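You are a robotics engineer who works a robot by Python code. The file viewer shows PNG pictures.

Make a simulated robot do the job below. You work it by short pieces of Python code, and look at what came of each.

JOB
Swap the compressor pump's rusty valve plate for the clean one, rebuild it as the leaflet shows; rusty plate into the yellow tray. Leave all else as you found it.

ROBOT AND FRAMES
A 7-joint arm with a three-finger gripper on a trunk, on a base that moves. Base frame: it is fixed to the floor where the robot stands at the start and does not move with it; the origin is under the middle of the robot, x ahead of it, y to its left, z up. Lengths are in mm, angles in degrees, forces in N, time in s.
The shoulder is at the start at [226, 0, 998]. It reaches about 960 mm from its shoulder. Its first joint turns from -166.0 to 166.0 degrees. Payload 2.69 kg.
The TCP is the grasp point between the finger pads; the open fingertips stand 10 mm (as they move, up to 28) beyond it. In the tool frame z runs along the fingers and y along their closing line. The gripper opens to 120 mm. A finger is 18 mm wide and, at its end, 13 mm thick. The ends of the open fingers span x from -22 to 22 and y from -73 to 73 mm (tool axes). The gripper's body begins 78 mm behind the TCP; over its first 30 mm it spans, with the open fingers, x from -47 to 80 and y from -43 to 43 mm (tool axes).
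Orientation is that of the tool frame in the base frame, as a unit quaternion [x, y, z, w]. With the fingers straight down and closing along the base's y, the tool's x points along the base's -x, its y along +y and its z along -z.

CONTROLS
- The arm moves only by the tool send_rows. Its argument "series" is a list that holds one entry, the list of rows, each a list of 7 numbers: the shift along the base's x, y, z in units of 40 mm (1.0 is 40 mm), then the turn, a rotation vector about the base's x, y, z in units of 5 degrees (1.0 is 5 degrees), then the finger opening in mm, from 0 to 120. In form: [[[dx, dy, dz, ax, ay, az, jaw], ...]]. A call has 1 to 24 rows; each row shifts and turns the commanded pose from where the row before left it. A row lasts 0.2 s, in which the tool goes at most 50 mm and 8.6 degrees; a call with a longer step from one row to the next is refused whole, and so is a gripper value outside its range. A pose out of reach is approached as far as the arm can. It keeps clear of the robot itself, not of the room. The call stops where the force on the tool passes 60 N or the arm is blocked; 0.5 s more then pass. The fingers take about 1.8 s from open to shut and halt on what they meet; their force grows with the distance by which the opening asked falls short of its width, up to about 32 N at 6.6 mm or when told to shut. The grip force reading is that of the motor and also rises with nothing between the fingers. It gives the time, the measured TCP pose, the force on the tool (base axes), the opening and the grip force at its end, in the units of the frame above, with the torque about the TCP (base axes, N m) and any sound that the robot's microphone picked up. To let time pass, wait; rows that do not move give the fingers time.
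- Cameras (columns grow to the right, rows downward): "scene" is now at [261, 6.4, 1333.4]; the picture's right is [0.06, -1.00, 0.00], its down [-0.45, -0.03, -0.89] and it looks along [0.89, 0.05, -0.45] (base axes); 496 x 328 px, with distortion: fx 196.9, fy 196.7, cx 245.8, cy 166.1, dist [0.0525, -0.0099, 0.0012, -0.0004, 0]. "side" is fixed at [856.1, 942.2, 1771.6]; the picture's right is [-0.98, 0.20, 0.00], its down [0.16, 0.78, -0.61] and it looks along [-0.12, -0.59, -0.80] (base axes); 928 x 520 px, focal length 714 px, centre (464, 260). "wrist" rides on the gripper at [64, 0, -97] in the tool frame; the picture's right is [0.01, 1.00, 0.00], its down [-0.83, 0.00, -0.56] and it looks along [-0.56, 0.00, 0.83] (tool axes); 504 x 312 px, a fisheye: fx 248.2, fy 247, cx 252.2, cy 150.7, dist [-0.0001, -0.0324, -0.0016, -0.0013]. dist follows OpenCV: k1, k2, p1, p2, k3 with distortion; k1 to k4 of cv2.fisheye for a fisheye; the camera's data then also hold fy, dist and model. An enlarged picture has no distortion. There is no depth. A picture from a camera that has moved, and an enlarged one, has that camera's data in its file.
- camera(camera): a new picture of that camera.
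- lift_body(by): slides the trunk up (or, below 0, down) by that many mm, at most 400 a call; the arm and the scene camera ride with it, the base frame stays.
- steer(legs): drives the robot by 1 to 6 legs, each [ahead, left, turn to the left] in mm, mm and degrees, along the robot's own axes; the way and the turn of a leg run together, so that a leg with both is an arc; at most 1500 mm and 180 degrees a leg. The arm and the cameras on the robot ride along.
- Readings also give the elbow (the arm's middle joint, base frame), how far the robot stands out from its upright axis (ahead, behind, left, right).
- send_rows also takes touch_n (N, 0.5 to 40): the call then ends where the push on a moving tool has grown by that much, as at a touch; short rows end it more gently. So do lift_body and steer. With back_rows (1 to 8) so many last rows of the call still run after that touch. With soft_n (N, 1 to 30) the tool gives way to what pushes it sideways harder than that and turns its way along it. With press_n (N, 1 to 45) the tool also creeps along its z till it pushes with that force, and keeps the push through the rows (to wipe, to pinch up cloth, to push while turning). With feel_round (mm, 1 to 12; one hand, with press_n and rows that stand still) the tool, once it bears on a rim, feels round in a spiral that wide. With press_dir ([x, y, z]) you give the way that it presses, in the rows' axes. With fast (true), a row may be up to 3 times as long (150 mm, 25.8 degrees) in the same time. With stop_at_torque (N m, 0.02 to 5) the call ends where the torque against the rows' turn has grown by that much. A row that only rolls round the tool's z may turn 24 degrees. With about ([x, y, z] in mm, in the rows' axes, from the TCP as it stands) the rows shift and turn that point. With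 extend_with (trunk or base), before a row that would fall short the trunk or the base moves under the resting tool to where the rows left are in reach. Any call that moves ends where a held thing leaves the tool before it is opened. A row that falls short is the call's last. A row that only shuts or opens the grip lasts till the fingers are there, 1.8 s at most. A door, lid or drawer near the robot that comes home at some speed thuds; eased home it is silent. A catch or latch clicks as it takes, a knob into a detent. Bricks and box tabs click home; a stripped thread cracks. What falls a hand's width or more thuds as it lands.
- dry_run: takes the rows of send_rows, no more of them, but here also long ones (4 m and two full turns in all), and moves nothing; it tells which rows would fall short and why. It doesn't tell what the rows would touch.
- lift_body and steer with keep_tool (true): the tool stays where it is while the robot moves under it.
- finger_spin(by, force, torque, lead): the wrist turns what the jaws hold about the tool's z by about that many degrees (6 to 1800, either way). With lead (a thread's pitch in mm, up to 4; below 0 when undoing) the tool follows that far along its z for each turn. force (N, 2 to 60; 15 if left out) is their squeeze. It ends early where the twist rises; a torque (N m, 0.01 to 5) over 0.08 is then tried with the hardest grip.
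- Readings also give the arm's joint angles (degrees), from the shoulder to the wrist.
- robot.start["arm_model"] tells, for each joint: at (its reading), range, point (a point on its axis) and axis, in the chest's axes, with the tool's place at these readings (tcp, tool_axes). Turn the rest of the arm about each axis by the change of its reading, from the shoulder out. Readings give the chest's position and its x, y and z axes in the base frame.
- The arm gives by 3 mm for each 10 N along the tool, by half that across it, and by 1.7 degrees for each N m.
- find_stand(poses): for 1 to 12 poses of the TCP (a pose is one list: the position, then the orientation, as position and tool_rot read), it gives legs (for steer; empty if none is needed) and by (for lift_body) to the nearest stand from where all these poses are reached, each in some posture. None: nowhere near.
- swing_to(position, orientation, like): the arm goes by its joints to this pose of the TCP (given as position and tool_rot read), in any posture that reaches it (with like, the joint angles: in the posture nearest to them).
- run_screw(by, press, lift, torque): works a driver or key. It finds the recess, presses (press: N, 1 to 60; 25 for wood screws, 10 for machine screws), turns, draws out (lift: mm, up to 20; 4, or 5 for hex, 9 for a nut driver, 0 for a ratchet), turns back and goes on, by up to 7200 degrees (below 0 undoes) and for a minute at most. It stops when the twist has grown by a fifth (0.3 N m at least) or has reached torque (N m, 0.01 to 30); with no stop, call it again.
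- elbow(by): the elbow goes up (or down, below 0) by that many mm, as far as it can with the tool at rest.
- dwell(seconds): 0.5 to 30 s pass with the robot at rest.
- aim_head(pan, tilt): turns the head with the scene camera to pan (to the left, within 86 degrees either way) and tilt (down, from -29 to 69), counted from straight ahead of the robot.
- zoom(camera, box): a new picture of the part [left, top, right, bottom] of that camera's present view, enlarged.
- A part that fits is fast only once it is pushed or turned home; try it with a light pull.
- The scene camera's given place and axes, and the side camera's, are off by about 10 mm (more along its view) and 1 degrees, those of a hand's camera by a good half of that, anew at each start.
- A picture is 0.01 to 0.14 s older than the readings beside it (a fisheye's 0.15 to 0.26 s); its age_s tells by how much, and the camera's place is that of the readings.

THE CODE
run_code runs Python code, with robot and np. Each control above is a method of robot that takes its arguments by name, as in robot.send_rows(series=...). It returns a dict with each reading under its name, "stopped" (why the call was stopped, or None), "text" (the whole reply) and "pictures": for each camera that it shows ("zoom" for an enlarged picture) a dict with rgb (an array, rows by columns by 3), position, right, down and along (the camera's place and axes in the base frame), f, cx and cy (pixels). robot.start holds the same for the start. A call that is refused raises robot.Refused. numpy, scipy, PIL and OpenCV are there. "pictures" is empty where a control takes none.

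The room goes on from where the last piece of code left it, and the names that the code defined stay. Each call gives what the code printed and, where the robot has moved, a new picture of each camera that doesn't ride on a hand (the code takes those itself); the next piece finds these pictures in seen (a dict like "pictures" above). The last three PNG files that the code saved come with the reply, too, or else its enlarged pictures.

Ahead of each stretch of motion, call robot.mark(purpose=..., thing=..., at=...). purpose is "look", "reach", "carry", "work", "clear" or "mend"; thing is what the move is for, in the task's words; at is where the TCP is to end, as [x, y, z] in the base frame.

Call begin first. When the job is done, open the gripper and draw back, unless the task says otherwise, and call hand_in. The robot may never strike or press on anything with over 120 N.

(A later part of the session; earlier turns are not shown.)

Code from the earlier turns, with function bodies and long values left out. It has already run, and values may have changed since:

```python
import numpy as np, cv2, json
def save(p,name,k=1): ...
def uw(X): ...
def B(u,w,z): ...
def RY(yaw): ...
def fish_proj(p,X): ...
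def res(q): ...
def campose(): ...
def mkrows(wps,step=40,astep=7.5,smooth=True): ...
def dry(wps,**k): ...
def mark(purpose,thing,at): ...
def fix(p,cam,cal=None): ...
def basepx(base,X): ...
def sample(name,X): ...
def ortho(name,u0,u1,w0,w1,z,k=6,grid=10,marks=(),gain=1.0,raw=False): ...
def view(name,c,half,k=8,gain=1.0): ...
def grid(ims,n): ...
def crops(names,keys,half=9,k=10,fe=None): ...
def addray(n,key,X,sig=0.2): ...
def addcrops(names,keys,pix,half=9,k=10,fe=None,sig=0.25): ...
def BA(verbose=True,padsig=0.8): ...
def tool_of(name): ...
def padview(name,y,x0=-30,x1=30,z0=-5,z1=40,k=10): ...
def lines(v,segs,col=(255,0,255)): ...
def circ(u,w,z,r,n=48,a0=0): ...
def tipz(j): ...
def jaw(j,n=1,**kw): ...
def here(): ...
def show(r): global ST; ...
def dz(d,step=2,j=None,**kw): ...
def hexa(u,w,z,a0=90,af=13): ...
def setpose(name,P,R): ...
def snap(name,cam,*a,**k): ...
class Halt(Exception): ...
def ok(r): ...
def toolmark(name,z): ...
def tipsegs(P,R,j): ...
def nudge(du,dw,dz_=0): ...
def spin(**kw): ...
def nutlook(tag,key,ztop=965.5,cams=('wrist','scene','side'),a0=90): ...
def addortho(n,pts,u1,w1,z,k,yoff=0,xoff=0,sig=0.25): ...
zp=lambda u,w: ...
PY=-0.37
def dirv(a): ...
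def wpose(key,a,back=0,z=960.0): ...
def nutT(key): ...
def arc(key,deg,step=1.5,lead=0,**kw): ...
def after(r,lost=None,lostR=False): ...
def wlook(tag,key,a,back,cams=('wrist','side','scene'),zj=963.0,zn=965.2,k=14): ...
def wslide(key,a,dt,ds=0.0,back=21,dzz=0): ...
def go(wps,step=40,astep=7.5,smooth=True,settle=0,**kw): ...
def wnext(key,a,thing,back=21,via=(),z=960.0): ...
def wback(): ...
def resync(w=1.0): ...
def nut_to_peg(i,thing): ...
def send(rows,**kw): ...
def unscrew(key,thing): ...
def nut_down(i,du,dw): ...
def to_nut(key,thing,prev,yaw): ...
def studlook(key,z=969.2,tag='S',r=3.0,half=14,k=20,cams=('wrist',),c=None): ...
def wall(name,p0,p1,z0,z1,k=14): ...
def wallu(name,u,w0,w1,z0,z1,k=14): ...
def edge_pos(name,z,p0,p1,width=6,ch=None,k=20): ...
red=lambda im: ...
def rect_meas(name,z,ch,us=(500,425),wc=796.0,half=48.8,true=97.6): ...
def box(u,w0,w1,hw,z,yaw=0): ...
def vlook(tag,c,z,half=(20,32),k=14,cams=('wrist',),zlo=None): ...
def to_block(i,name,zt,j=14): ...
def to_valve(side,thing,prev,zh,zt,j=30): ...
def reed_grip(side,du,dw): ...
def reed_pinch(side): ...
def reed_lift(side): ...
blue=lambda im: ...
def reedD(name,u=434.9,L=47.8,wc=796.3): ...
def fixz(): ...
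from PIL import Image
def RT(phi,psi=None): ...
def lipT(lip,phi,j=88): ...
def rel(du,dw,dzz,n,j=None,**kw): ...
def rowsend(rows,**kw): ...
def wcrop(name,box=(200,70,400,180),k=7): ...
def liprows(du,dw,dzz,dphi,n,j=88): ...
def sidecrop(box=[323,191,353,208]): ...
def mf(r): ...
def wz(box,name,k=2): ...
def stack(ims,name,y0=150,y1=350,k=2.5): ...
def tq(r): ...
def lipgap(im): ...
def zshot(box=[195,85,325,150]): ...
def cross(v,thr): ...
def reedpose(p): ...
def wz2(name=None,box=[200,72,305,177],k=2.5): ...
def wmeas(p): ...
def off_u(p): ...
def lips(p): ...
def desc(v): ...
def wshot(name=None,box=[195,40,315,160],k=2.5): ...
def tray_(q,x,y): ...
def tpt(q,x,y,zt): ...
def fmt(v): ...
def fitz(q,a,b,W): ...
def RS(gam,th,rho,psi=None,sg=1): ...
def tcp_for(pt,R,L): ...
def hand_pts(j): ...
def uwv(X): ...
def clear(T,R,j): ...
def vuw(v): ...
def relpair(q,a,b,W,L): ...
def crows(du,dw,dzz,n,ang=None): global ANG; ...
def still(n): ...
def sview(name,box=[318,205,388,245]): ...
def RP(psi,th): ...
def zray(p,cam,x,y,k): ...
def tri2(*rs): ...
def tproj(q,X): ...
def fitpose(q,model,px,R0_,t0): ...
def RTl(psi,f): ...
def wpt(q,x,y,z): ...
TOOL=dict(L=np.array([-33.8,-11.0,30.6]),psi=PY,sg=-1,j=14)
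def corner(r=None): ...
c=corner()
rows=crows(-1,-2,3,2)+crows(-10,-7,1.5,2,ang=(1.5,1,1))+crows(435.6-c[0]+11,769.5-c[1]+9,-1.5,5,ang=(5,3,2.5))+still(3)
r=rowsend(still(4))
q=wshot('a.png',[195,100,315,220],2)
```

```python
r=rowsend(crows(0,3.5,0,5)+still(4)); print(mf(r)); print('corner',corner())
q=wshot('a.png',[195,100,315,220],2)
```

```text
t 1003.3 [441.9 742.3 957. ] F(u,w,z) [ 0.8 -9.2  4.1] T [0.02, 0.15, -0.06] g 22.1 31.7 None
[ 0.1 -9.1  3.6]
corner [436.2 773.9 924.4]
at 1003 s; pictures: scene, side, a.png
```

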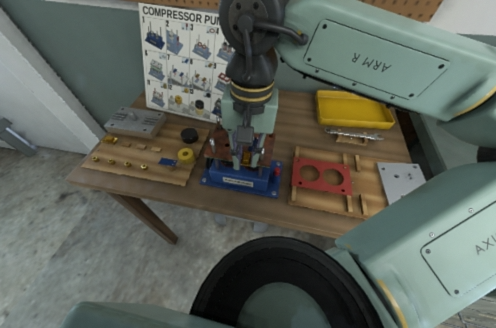

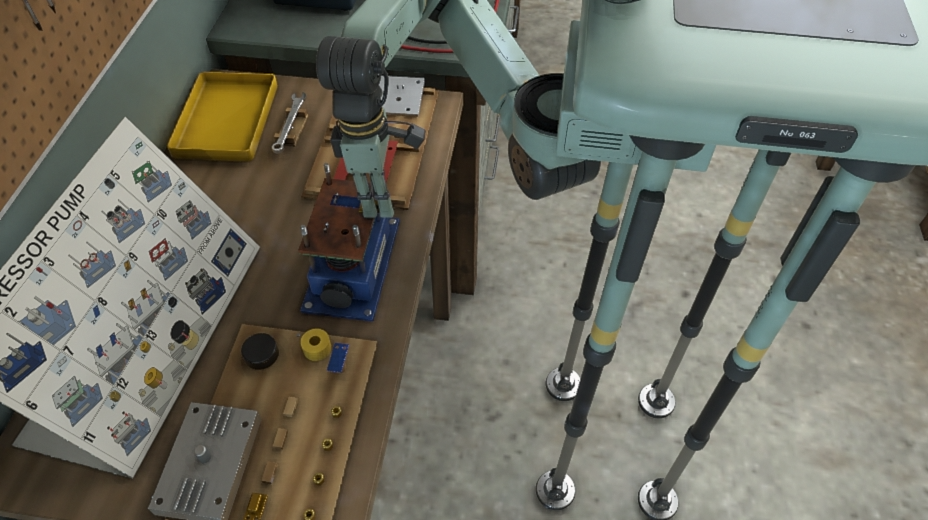

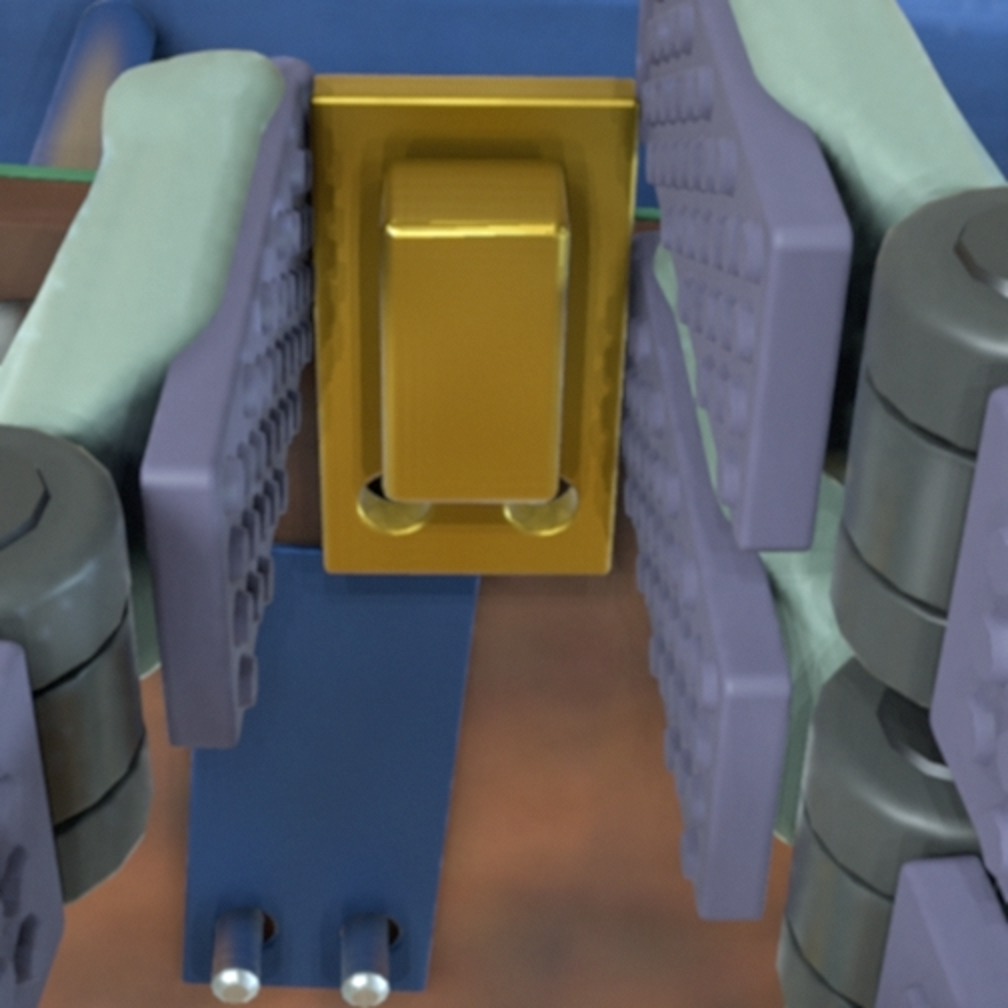

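```python
def arcrows(h0,h1,n,extra=0):
    rows=[]; f=lambda h:38.1*(1-np.cos(np.arcsin(max(h,0)/38.1)))
    for i in range(n):
        a=h0+(h1-h0)*i/n; b=h0+(h1-h0)*(i+1)/n
        rows+=crows(0,f(b)-f(a)+extra/n,b-a,1)
    return rows
r=rowsend(arcrows(-1.2,8,7,-0.7)+still(3)); print(mf(r)); print('corner',corner())
q=wshot('a.png',[195,100,315,220],2)
sview('b.png',[330,180,380,217])
```

```text
t 1005.4 [443.  744.2 967. ] F(u,w,z) [ 0.7 -8.7  0.6] T [0.07, 0.24, -0.05] g 22.1 31.5 None
[-0.1 -9.2 -0.1]
corner [434.8 776.2 933.2]
at 1005 s; pictures: scene, side, a.png, b.png
```

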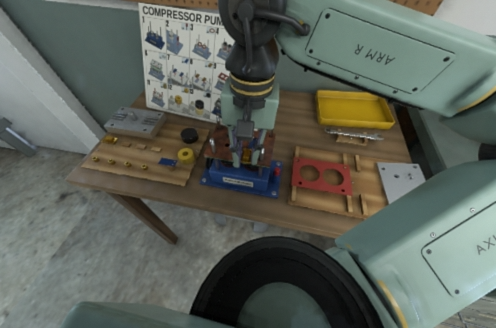

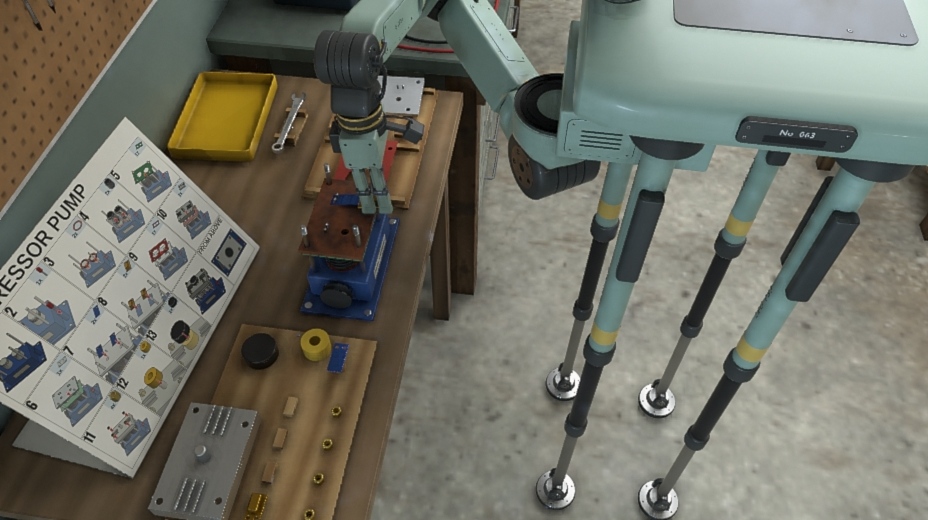

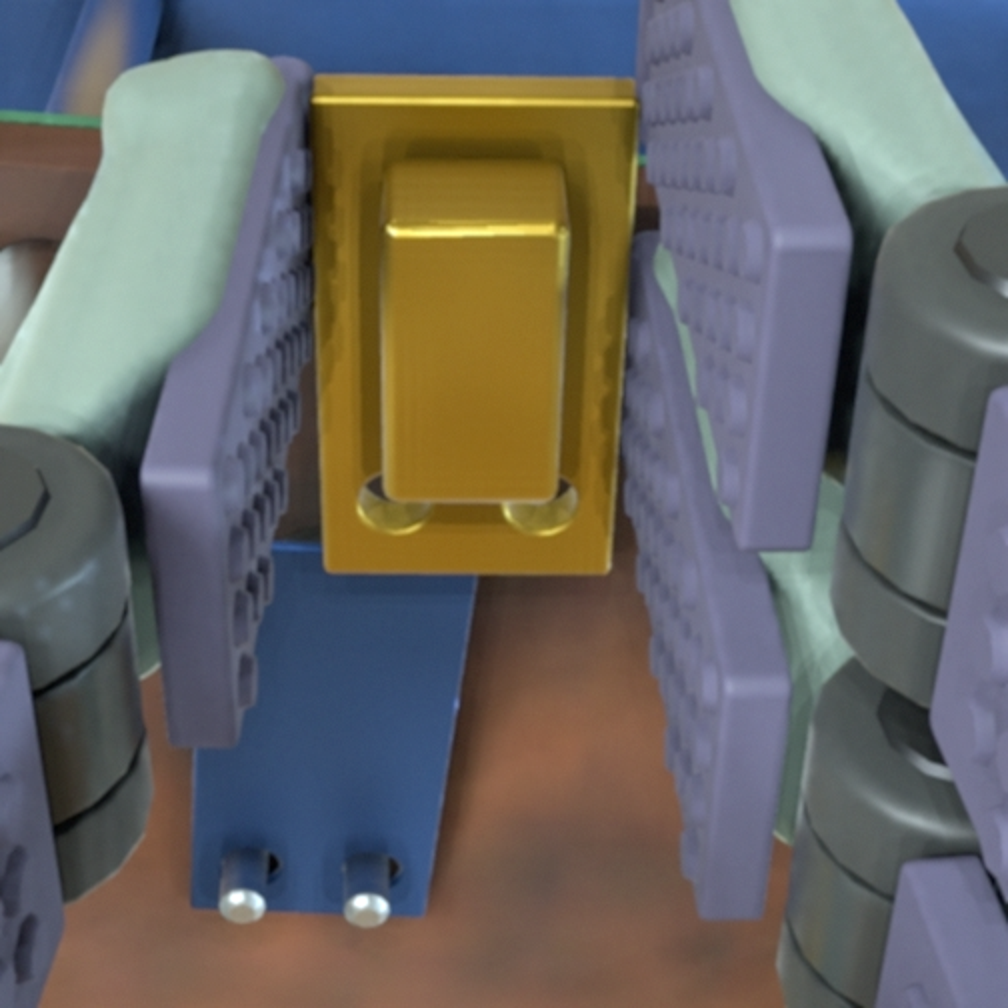

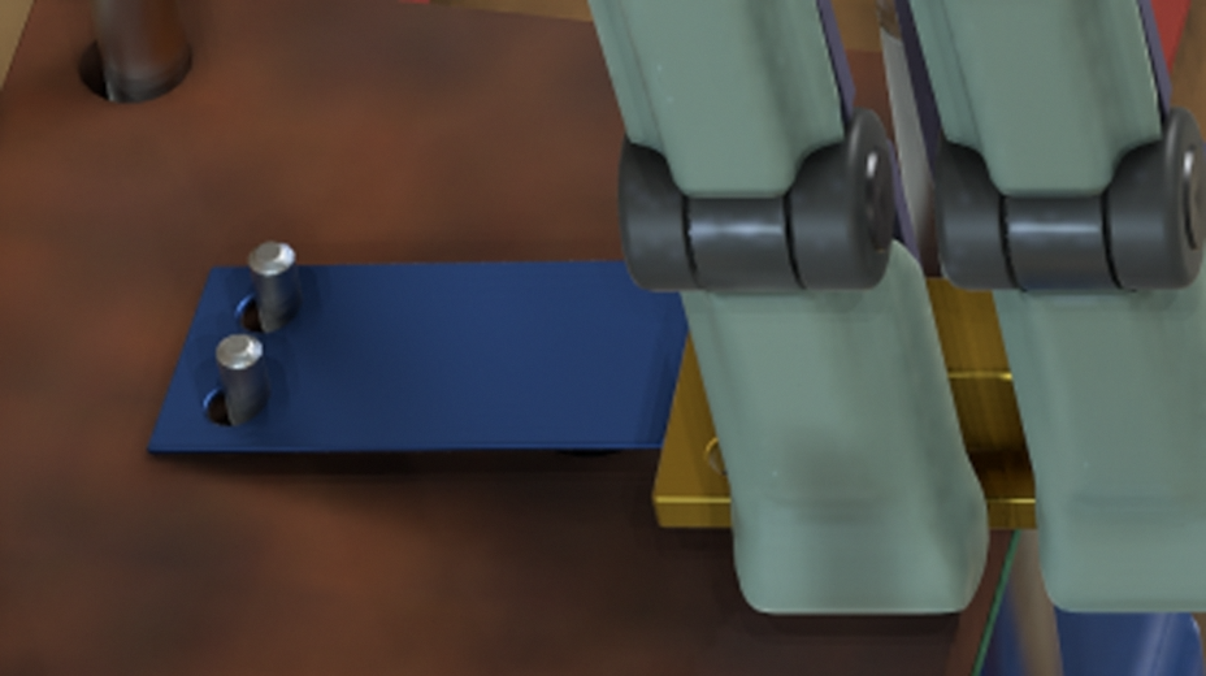

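```python
r=rowsend(arcrows(8.5,17.5,7,-1.3)+still(3)); print(mf(r)); print('corner',corner())
q=wshot('a.png',[195,100,315,220],2)
sview('b.png',[330,180,380,217])
```

```text
t 1007.5 [443.7 744.8 974.8] F(u,w,z) [-0.9 -7.9  1.2] T [0.05, 0.22, -0.05] g 22.1 31.3 None
[-0.6 -8.2  0.9]
corner [435.5 777.7 942.7]
at 1008 s; pictures: scene, side, a.png, b.png
```

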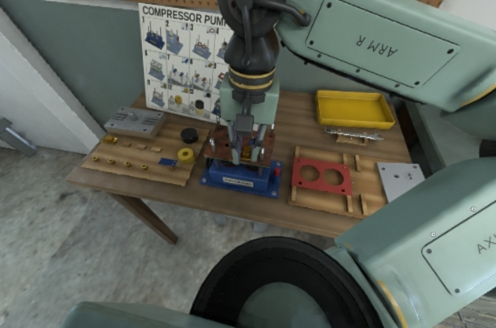

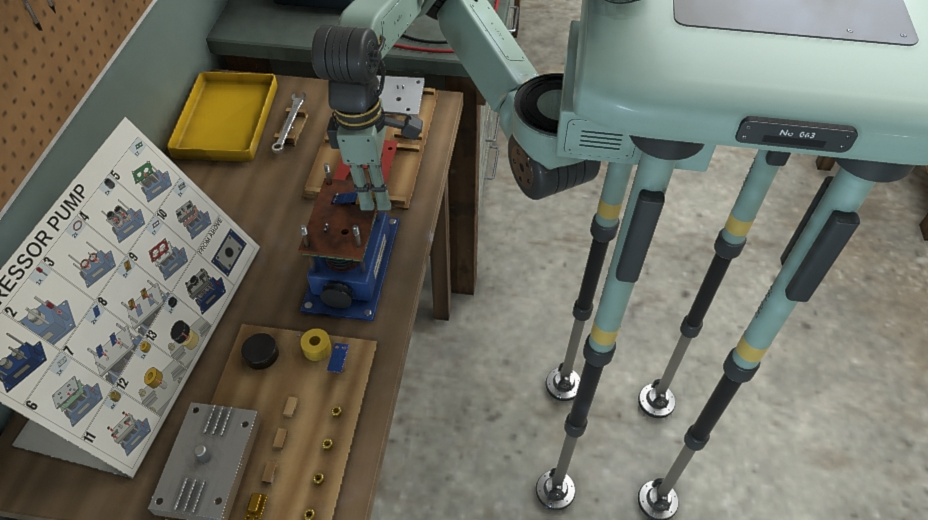

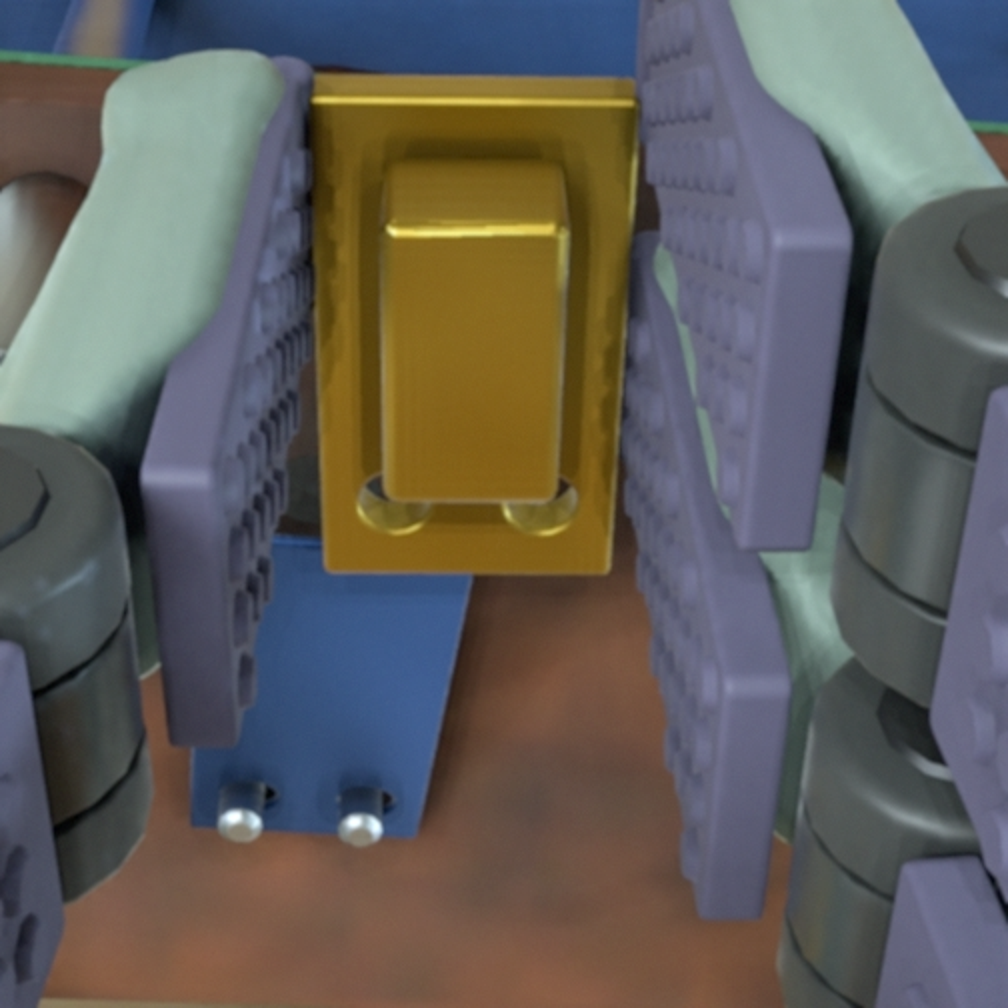

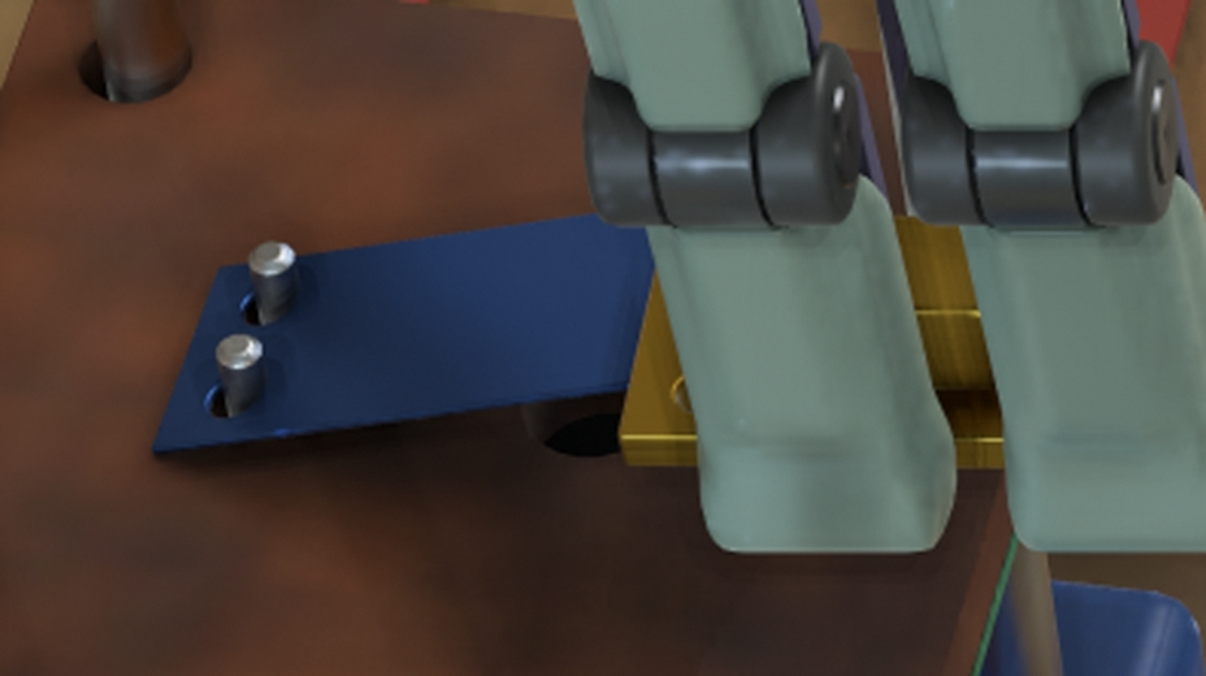

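```python
r=rowsend(crows(0,-1.2,0,6,ang=(5,3,-21))+still(3)); print(mf(r)); print('corner',corner())
q=wshot('a.png',[195,100,315,220],2)
sview('b.png',[330,180,380,217])
```

```text
t 1009.4 [454.7 744.7 968.1] F(u,w,z) [-0.1 -6.5  0.9] T [0.03, 0.14, -0.09] g 22.1 31.0 None
[ 0.1 -7.5  1.3]
corner [434.6 777.9 942.2]
at 1009 s; pictures: scene, side, a.png, b.png
```

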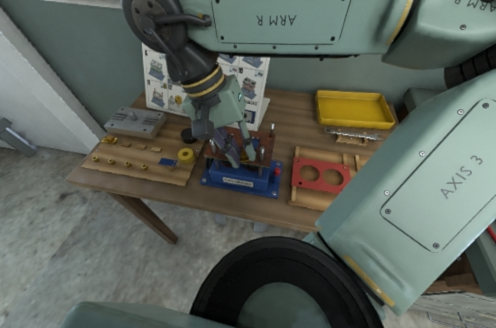

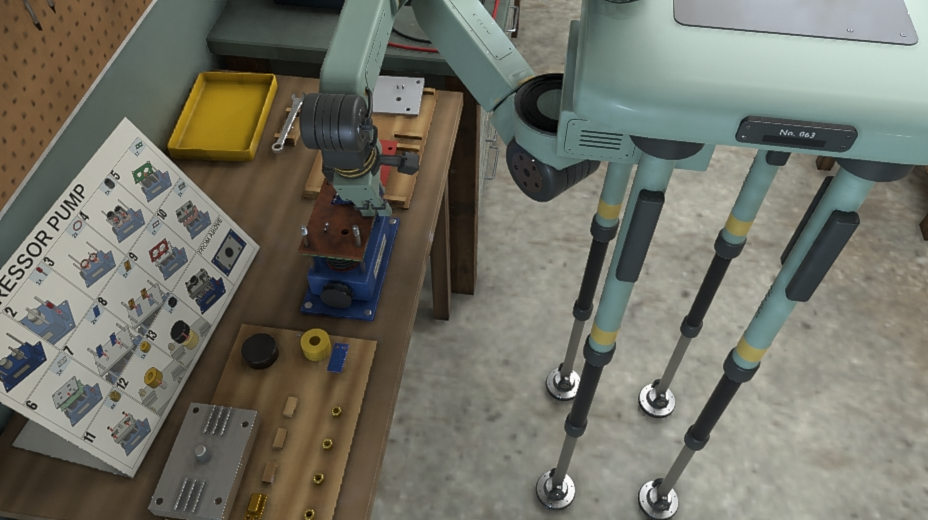

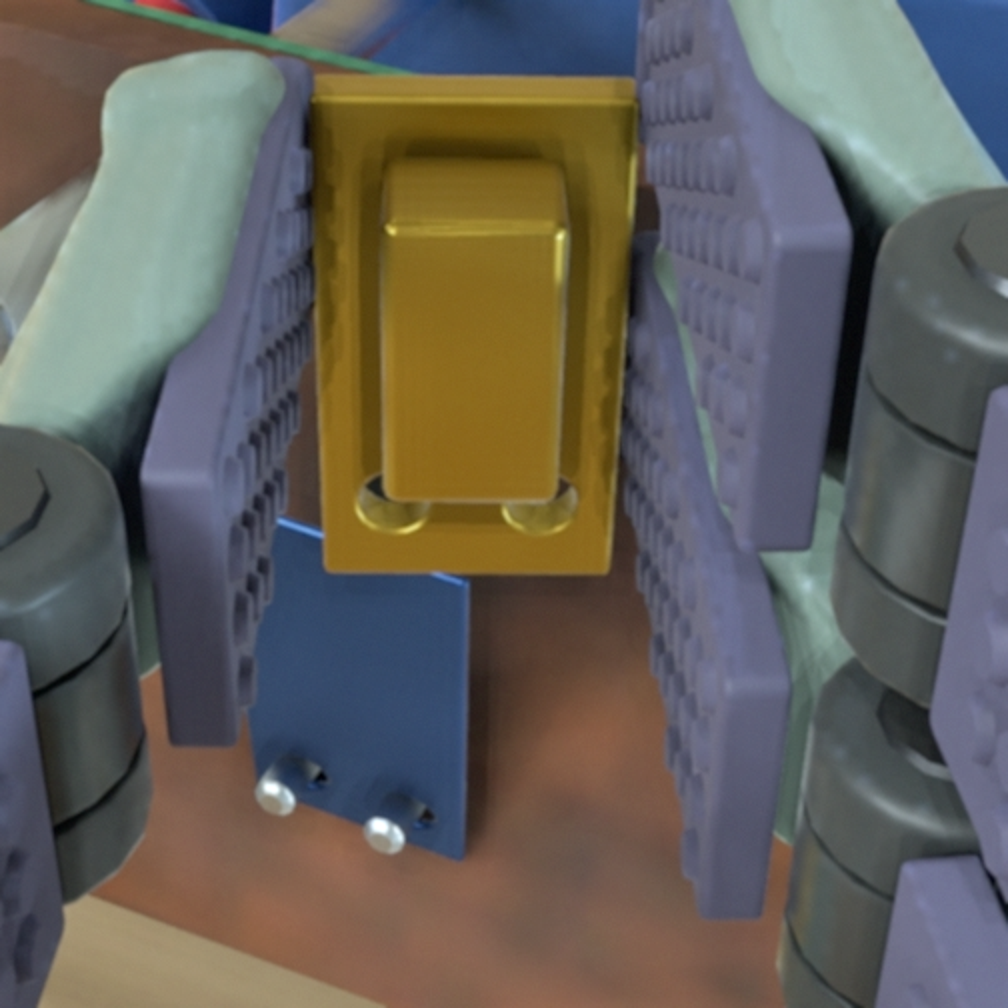

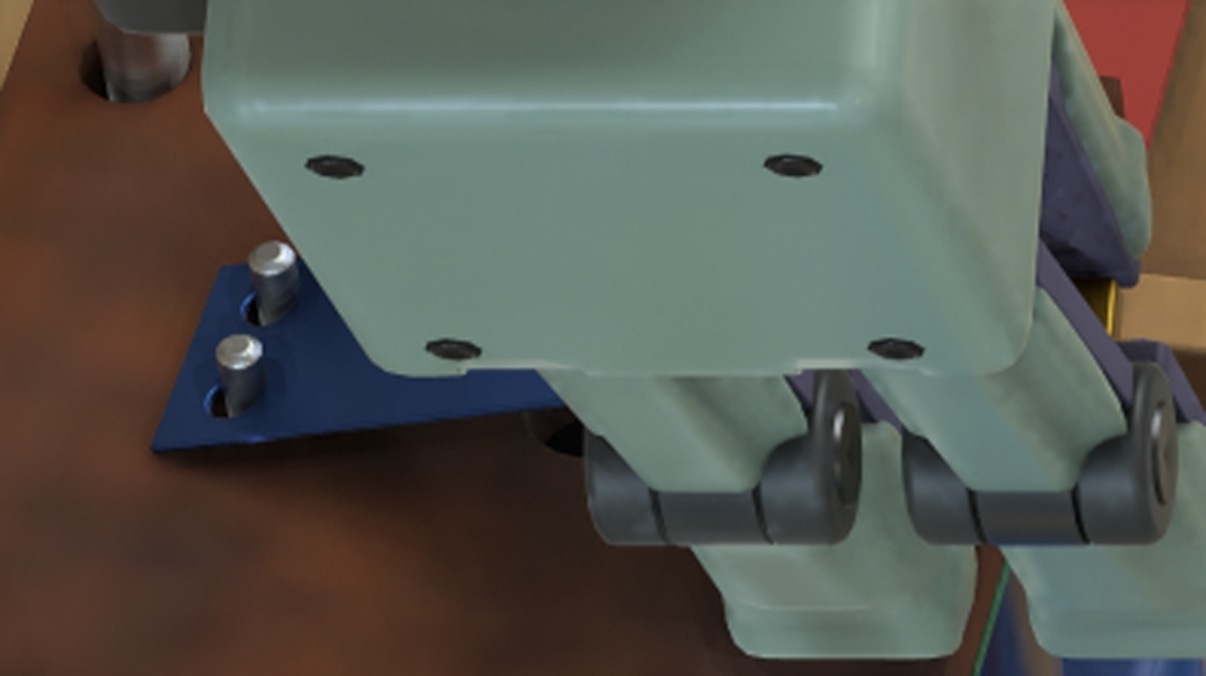

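```python
r=rowsend(crows(0,0.5,-2.5,5,ang=(-11,0,-21))+still(3)); print(mf(r)); print('corner',corner()); print(r['text'][-300:])
q=wshot('a.png',[195,100,315,220],2)
sview('b.png',[330,180,380,217])
```

```text
t 1011.1 [465.3 746.7 965.9] F(u,w,z) [  3.3 -12.7   1.9] T [0.09, 0.18, -0.13] g 22.1 30.9 None
[  3.1 -13.5   2.6]
corner [437.1 776.8 940.9]
 [250.0, -100.0]
trunk travel left (down, up): [-575.0, 39.0]
robot x, y, heading: [360.0, 262.3, -19.3]
stands out: [575.0, 306.0, 306.0, 306.0]
chest position: [478.4, 221.5, 997.0]
chest axes: [[0.943, -0.3328, 0.0011], [0.3328, 0.943, -0.0002], [-0.001, 0.0005, 1.0]]
head pan, tilt: [13.9, 55.1]
at 1011 s; pictures: scene, side, a.png, b.png
```

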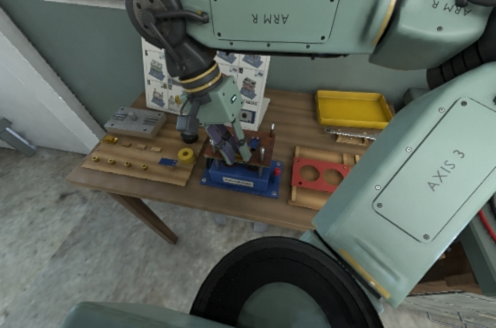

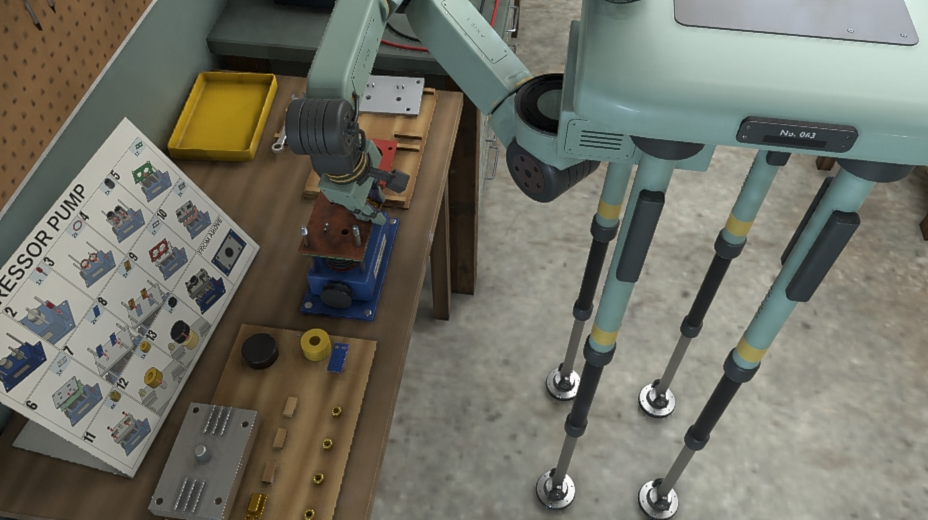

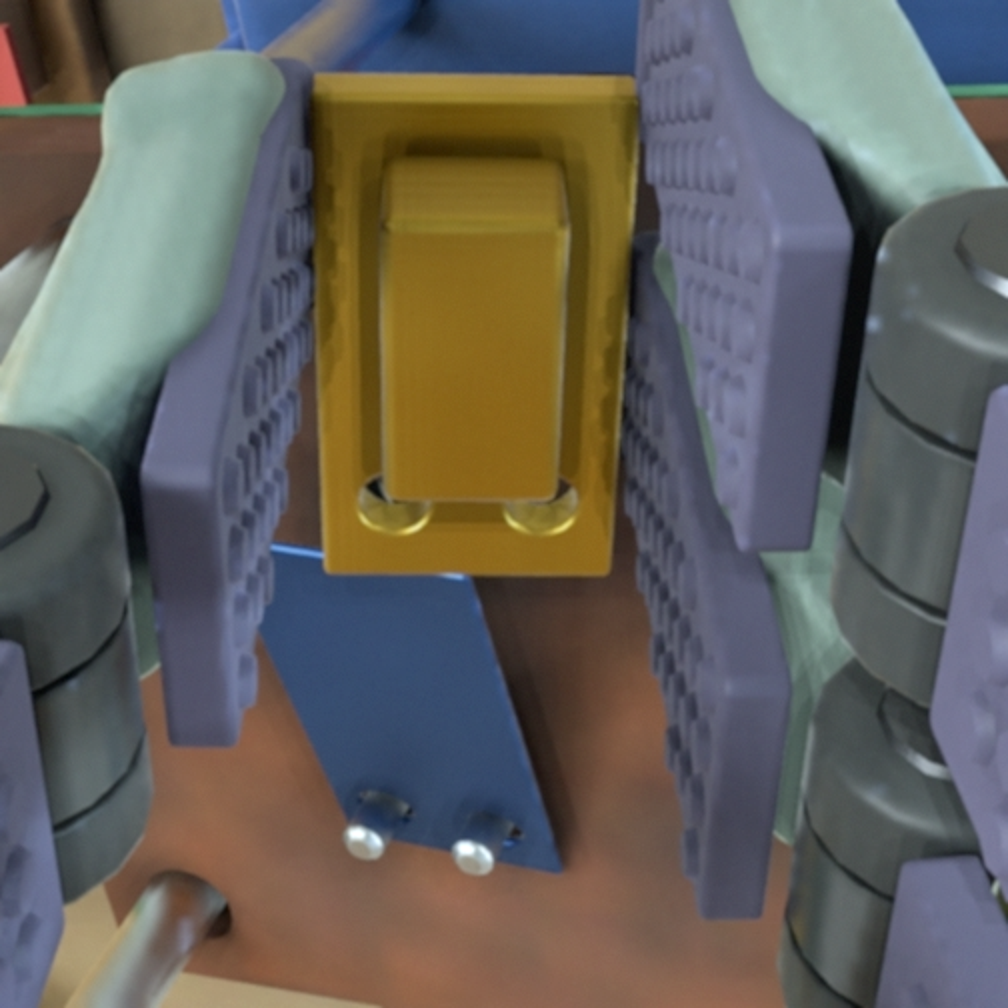

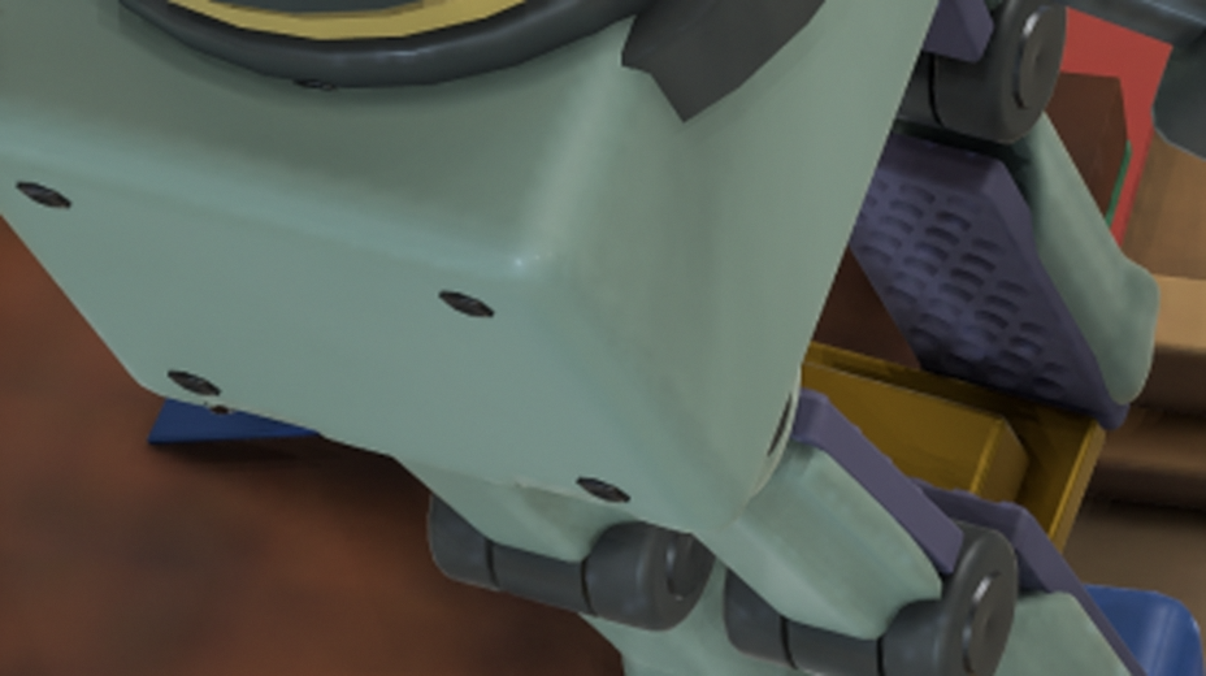

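```python
for a,pt in (([4,3,-27],(435.6,778.5,944.5)),([-12,0,-27],(435.6,779,942.5))):
    R=RS(*a,psi=PY,sg=-1); T=tcp_for(pt,R,TOOL['L']); print(a,pt,np.round(T,1),clear(T,R,22))
mark('mend','right reed',(457,745,968))
r=rowsend(crows(0,-0.7,2.5,4,ang=(4,3,-21))+crows(0,0.6,1.8,3,ang=(4,3,-27))+still(3)); print(mf(r)); print('corner',corner())
q=wshot('a.png',[195,100,315,220],2)
```

```text
[4, 3, -27] (435.6, 778.5, 944.5) [457.4 744.9 968.4] (6.3, 3.7)
[-12, 0, -27] (435.6, 779, 942.5) [466.1 751.5 964.7] (13.6, 1.1)
t 1013.2 [458.9 744.  968.9] F(u,w,z) [ 0.6 -5.7  1.8] T [-0.05, 0.06, -0.09] g 22.1 30.9 None
[-0.4 -5.4  1.4]
corner [435.6 778.9 945.5]
at 1013 s; pictures: scene, side, a.png
```

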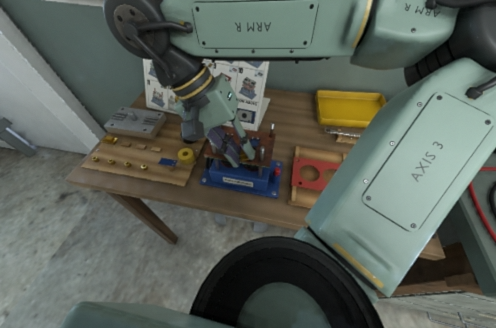

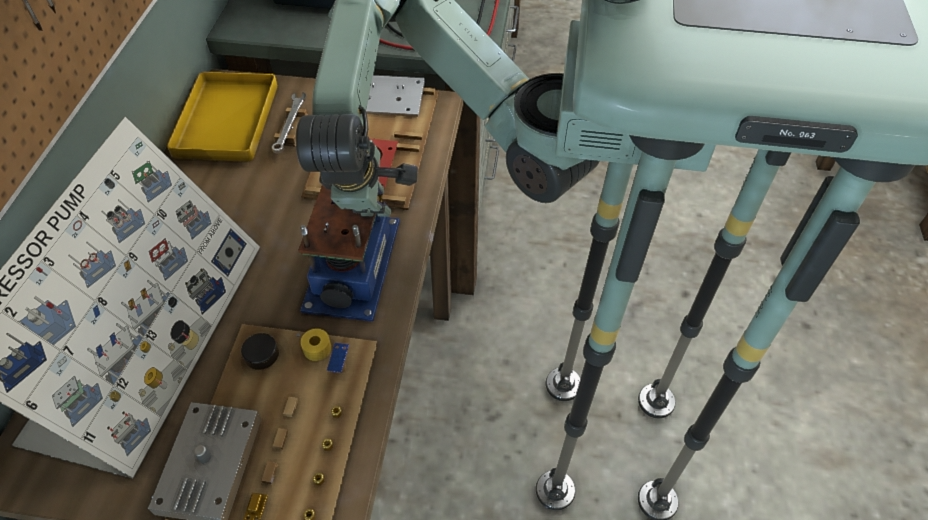

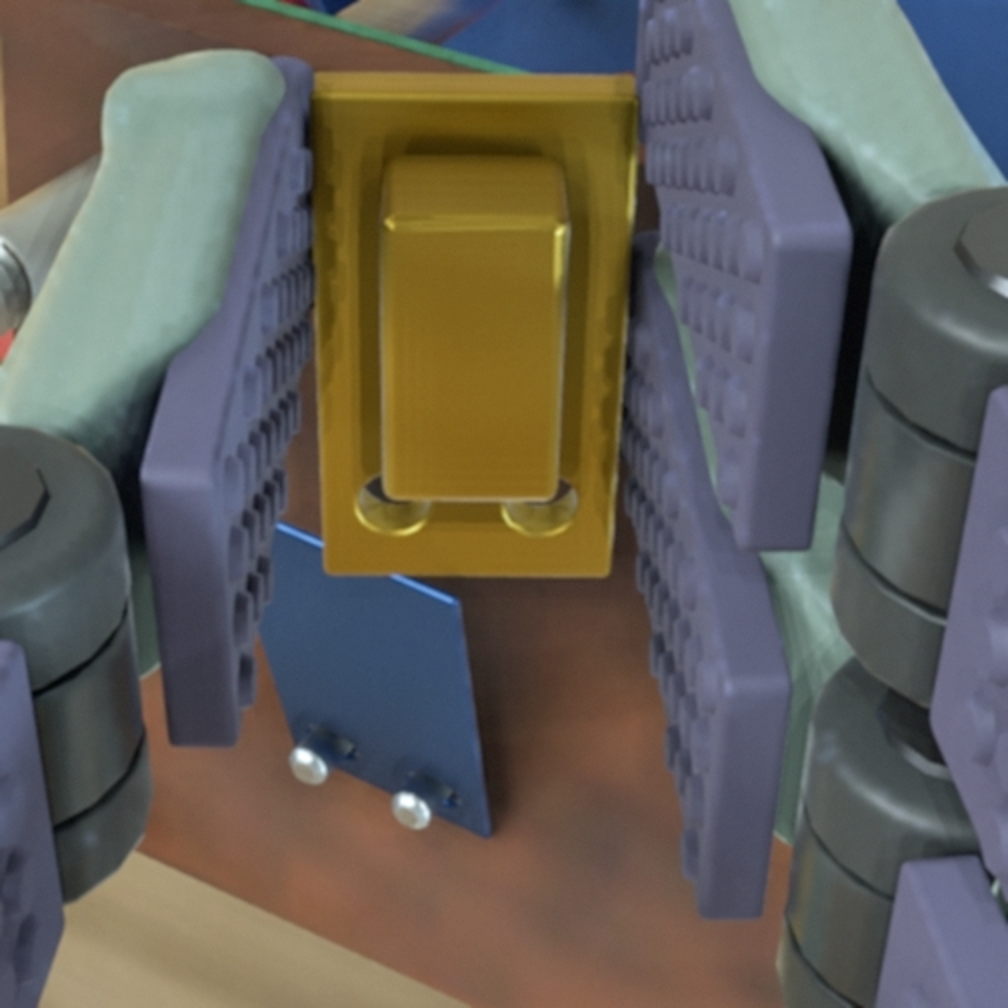

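```python
mark('work','right reed',(466,751,965))
r=rowsend(crows(0,0.5,-2.0,5,ang=(-12,0,-27))+still(3)); print(mf(r)); print('corner',corner())
q=wshot('a.png',[195,100,315,220],2)
```

```text
t 1014.9 [466.7 753.6 963.5] F(u,w,z) [ 0.7 -0.4 -1. ] T [0.01, 0.0, 0.0] g 22.1 30.8 None
[ 0.  -0.1 -0.8]
corner [435.4 780.4 942.2]
at 1015 s; pictures: scene, side, a.png
```

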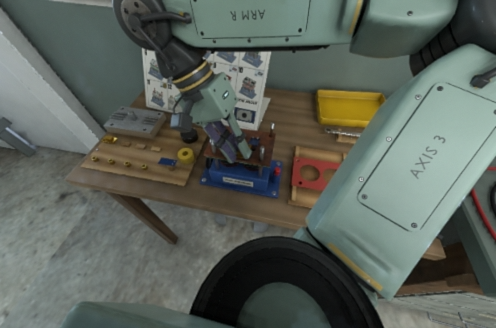

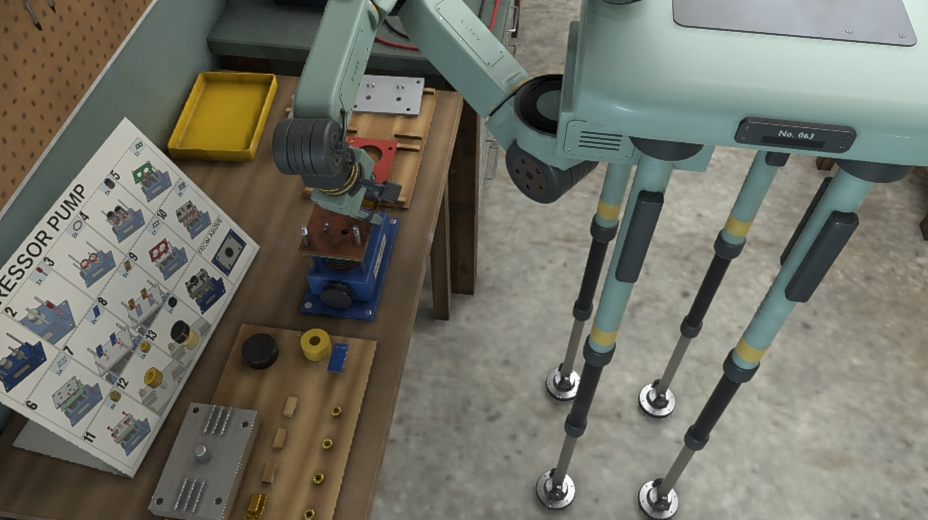

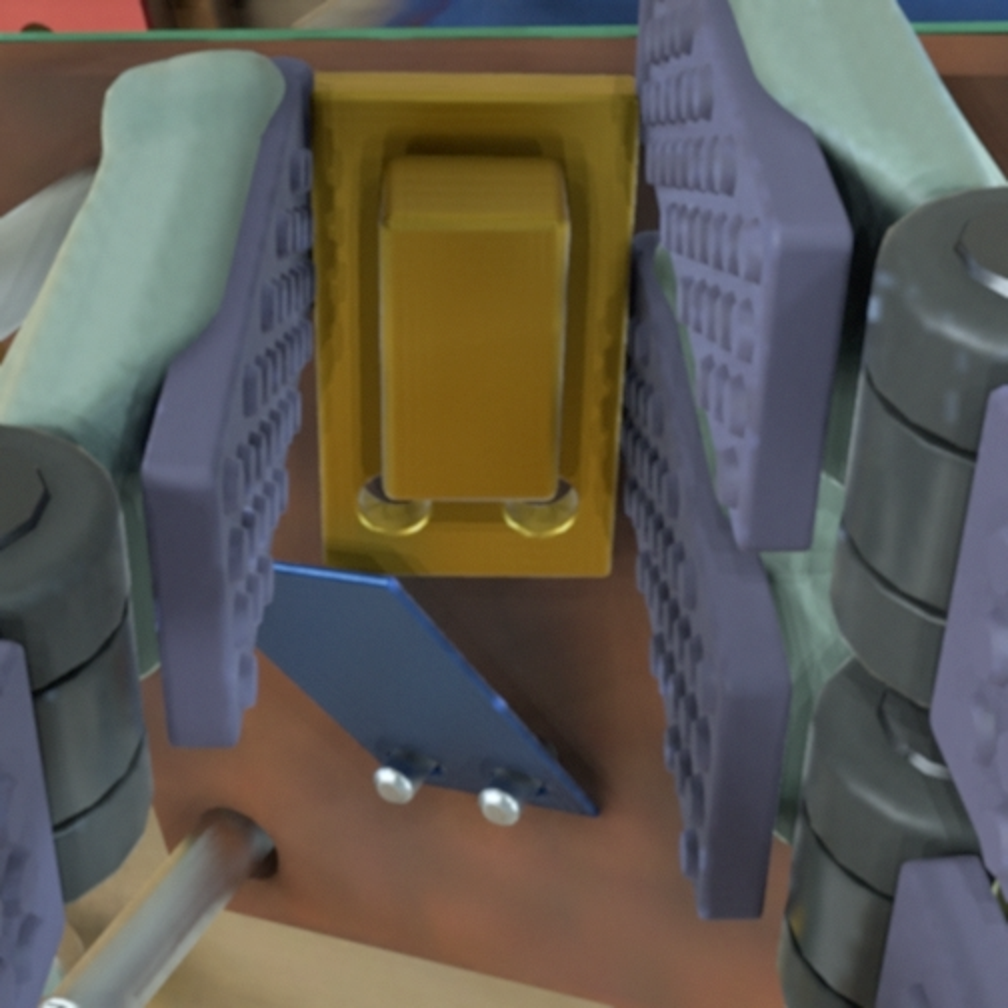

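```python
def wray(q,x,y):
    o,d=tray_(q,x,y); return uw(q['tp']+q['tR'].apply(o)),vuw(q['tR'].apply(d))
Rr_=wpt(q,598,812,925.6); print(Rr_)
O,D=wray(q,399,581); D=D/np.linalg.norm(D)
b=(Rr_-O)@D; c=np.linalg.norm(Rr_-O)**2-48**2
for t in (b-np.sqrt(b*b-c),b+np.sqrt(b*b-c)):
    P=O+D*t; print(P, 'tool',fmt(q['tR'].inv().apply(B(*P)-q['tp'])))
print('pins',wpt(q,393,785,935.3),wpt(q,499,806,935.3))
print('stop top corner',uw(q['tp']+q['tR'].apply([-33.4,-11.2,26.6])))
q2=wshot('a.png',[215,145,275,205],2)
z=robot.zoom(camera='scene',box=[205,120,275,175])['pictures']['zoom']; Image.fromarray(z['rgb']).resize((992,780),Image.BICUBIC).save('b.png')
```

```text
[444.8 819.6 925.6]
[446.2 777.8 949.2] tool [-28.60, -5.40, 19.83]
[407.1 819.1 895.9] tool [-77.35, -7.53, 80.55]
pins [430.1 811.7 935.3] [440.9 811.7 935.3]
stop top corner [437.2 780.8 945.8]
at 1015 s; pictures: a.png, b.png
```

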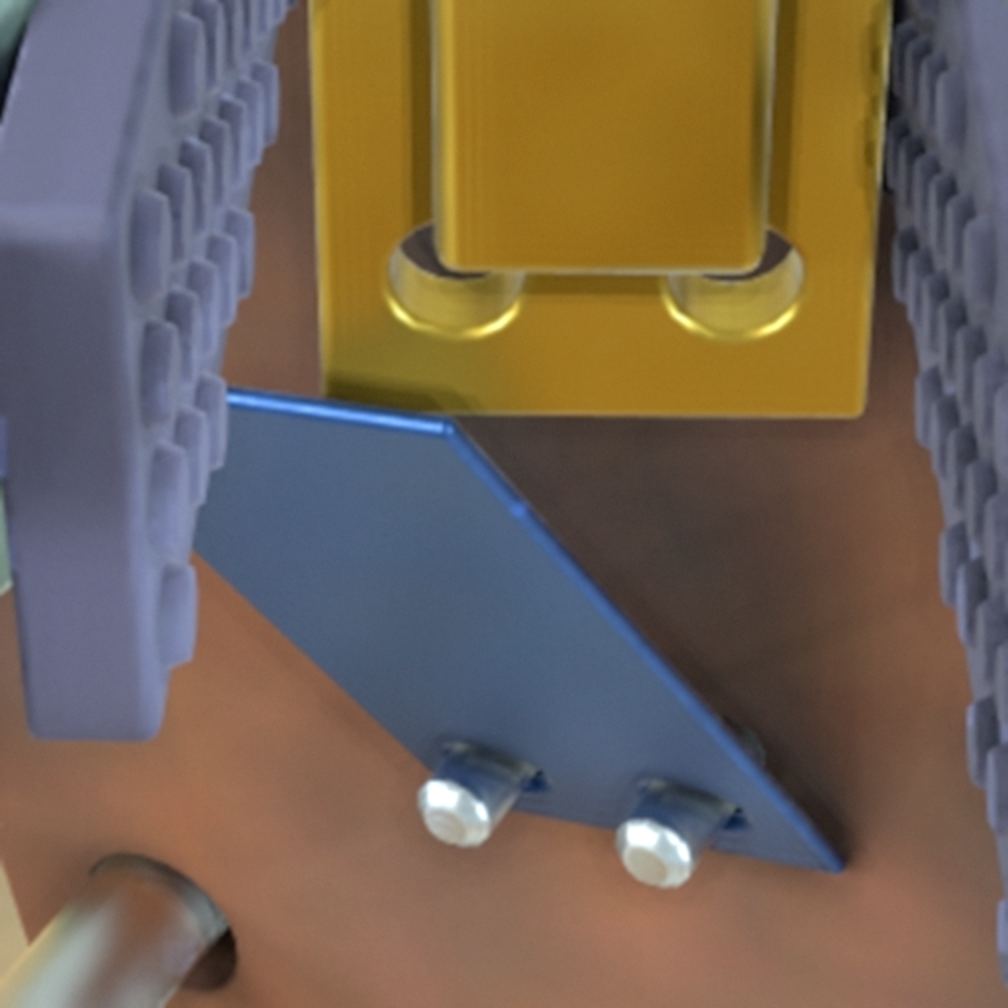

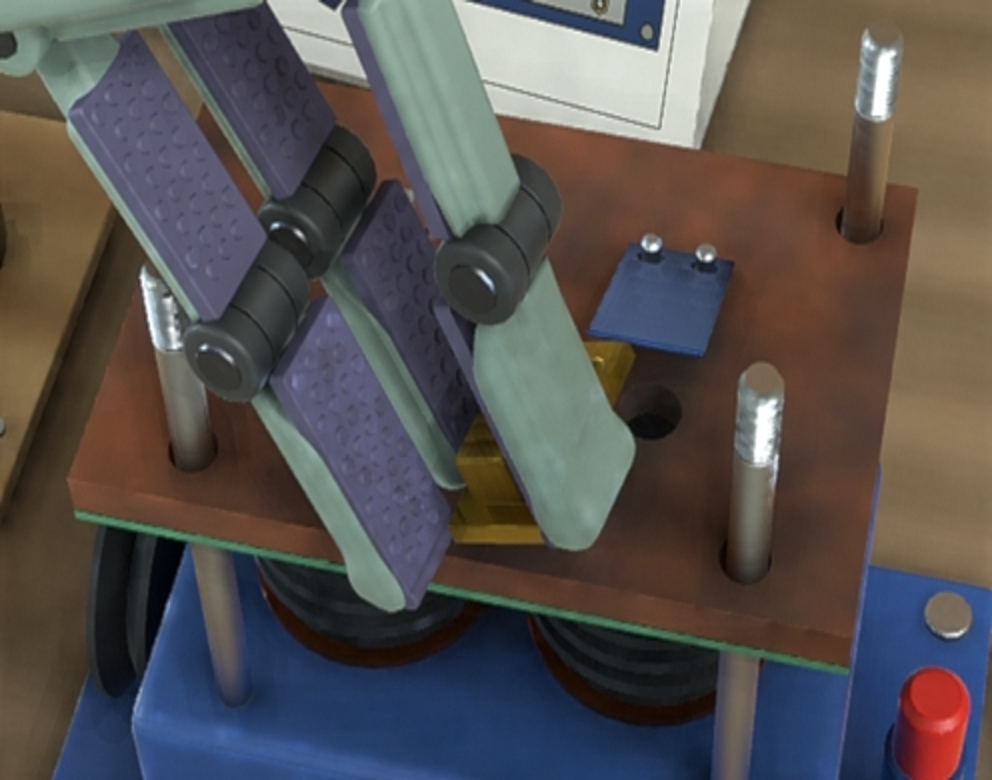

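```python
mark('work','right reed',(445.5,745,956))
r=rowsend(crows(-0.3,0,-7,7,ang=(0,0,0))+crows(-0.3,-1.2,-7,4)+still(3)); print(mf(r)); print('corner',corner())
q=wshot('a.png',[195,100,315,220],2)
sview('b.png',[330,180,380,217])
```

```text
t 1017.8 [448.3 746.8 957.7] F(u,w,z) [-0.1 -0.3 -0.8] T [0.02, 0.03, 0.02] g 22.1 31.1 None
[-0.  -0.1 -0.9]
corner [434.8 780.1 927.8]
at 1018 s; pictures: scene, side, a.png, b.png
```

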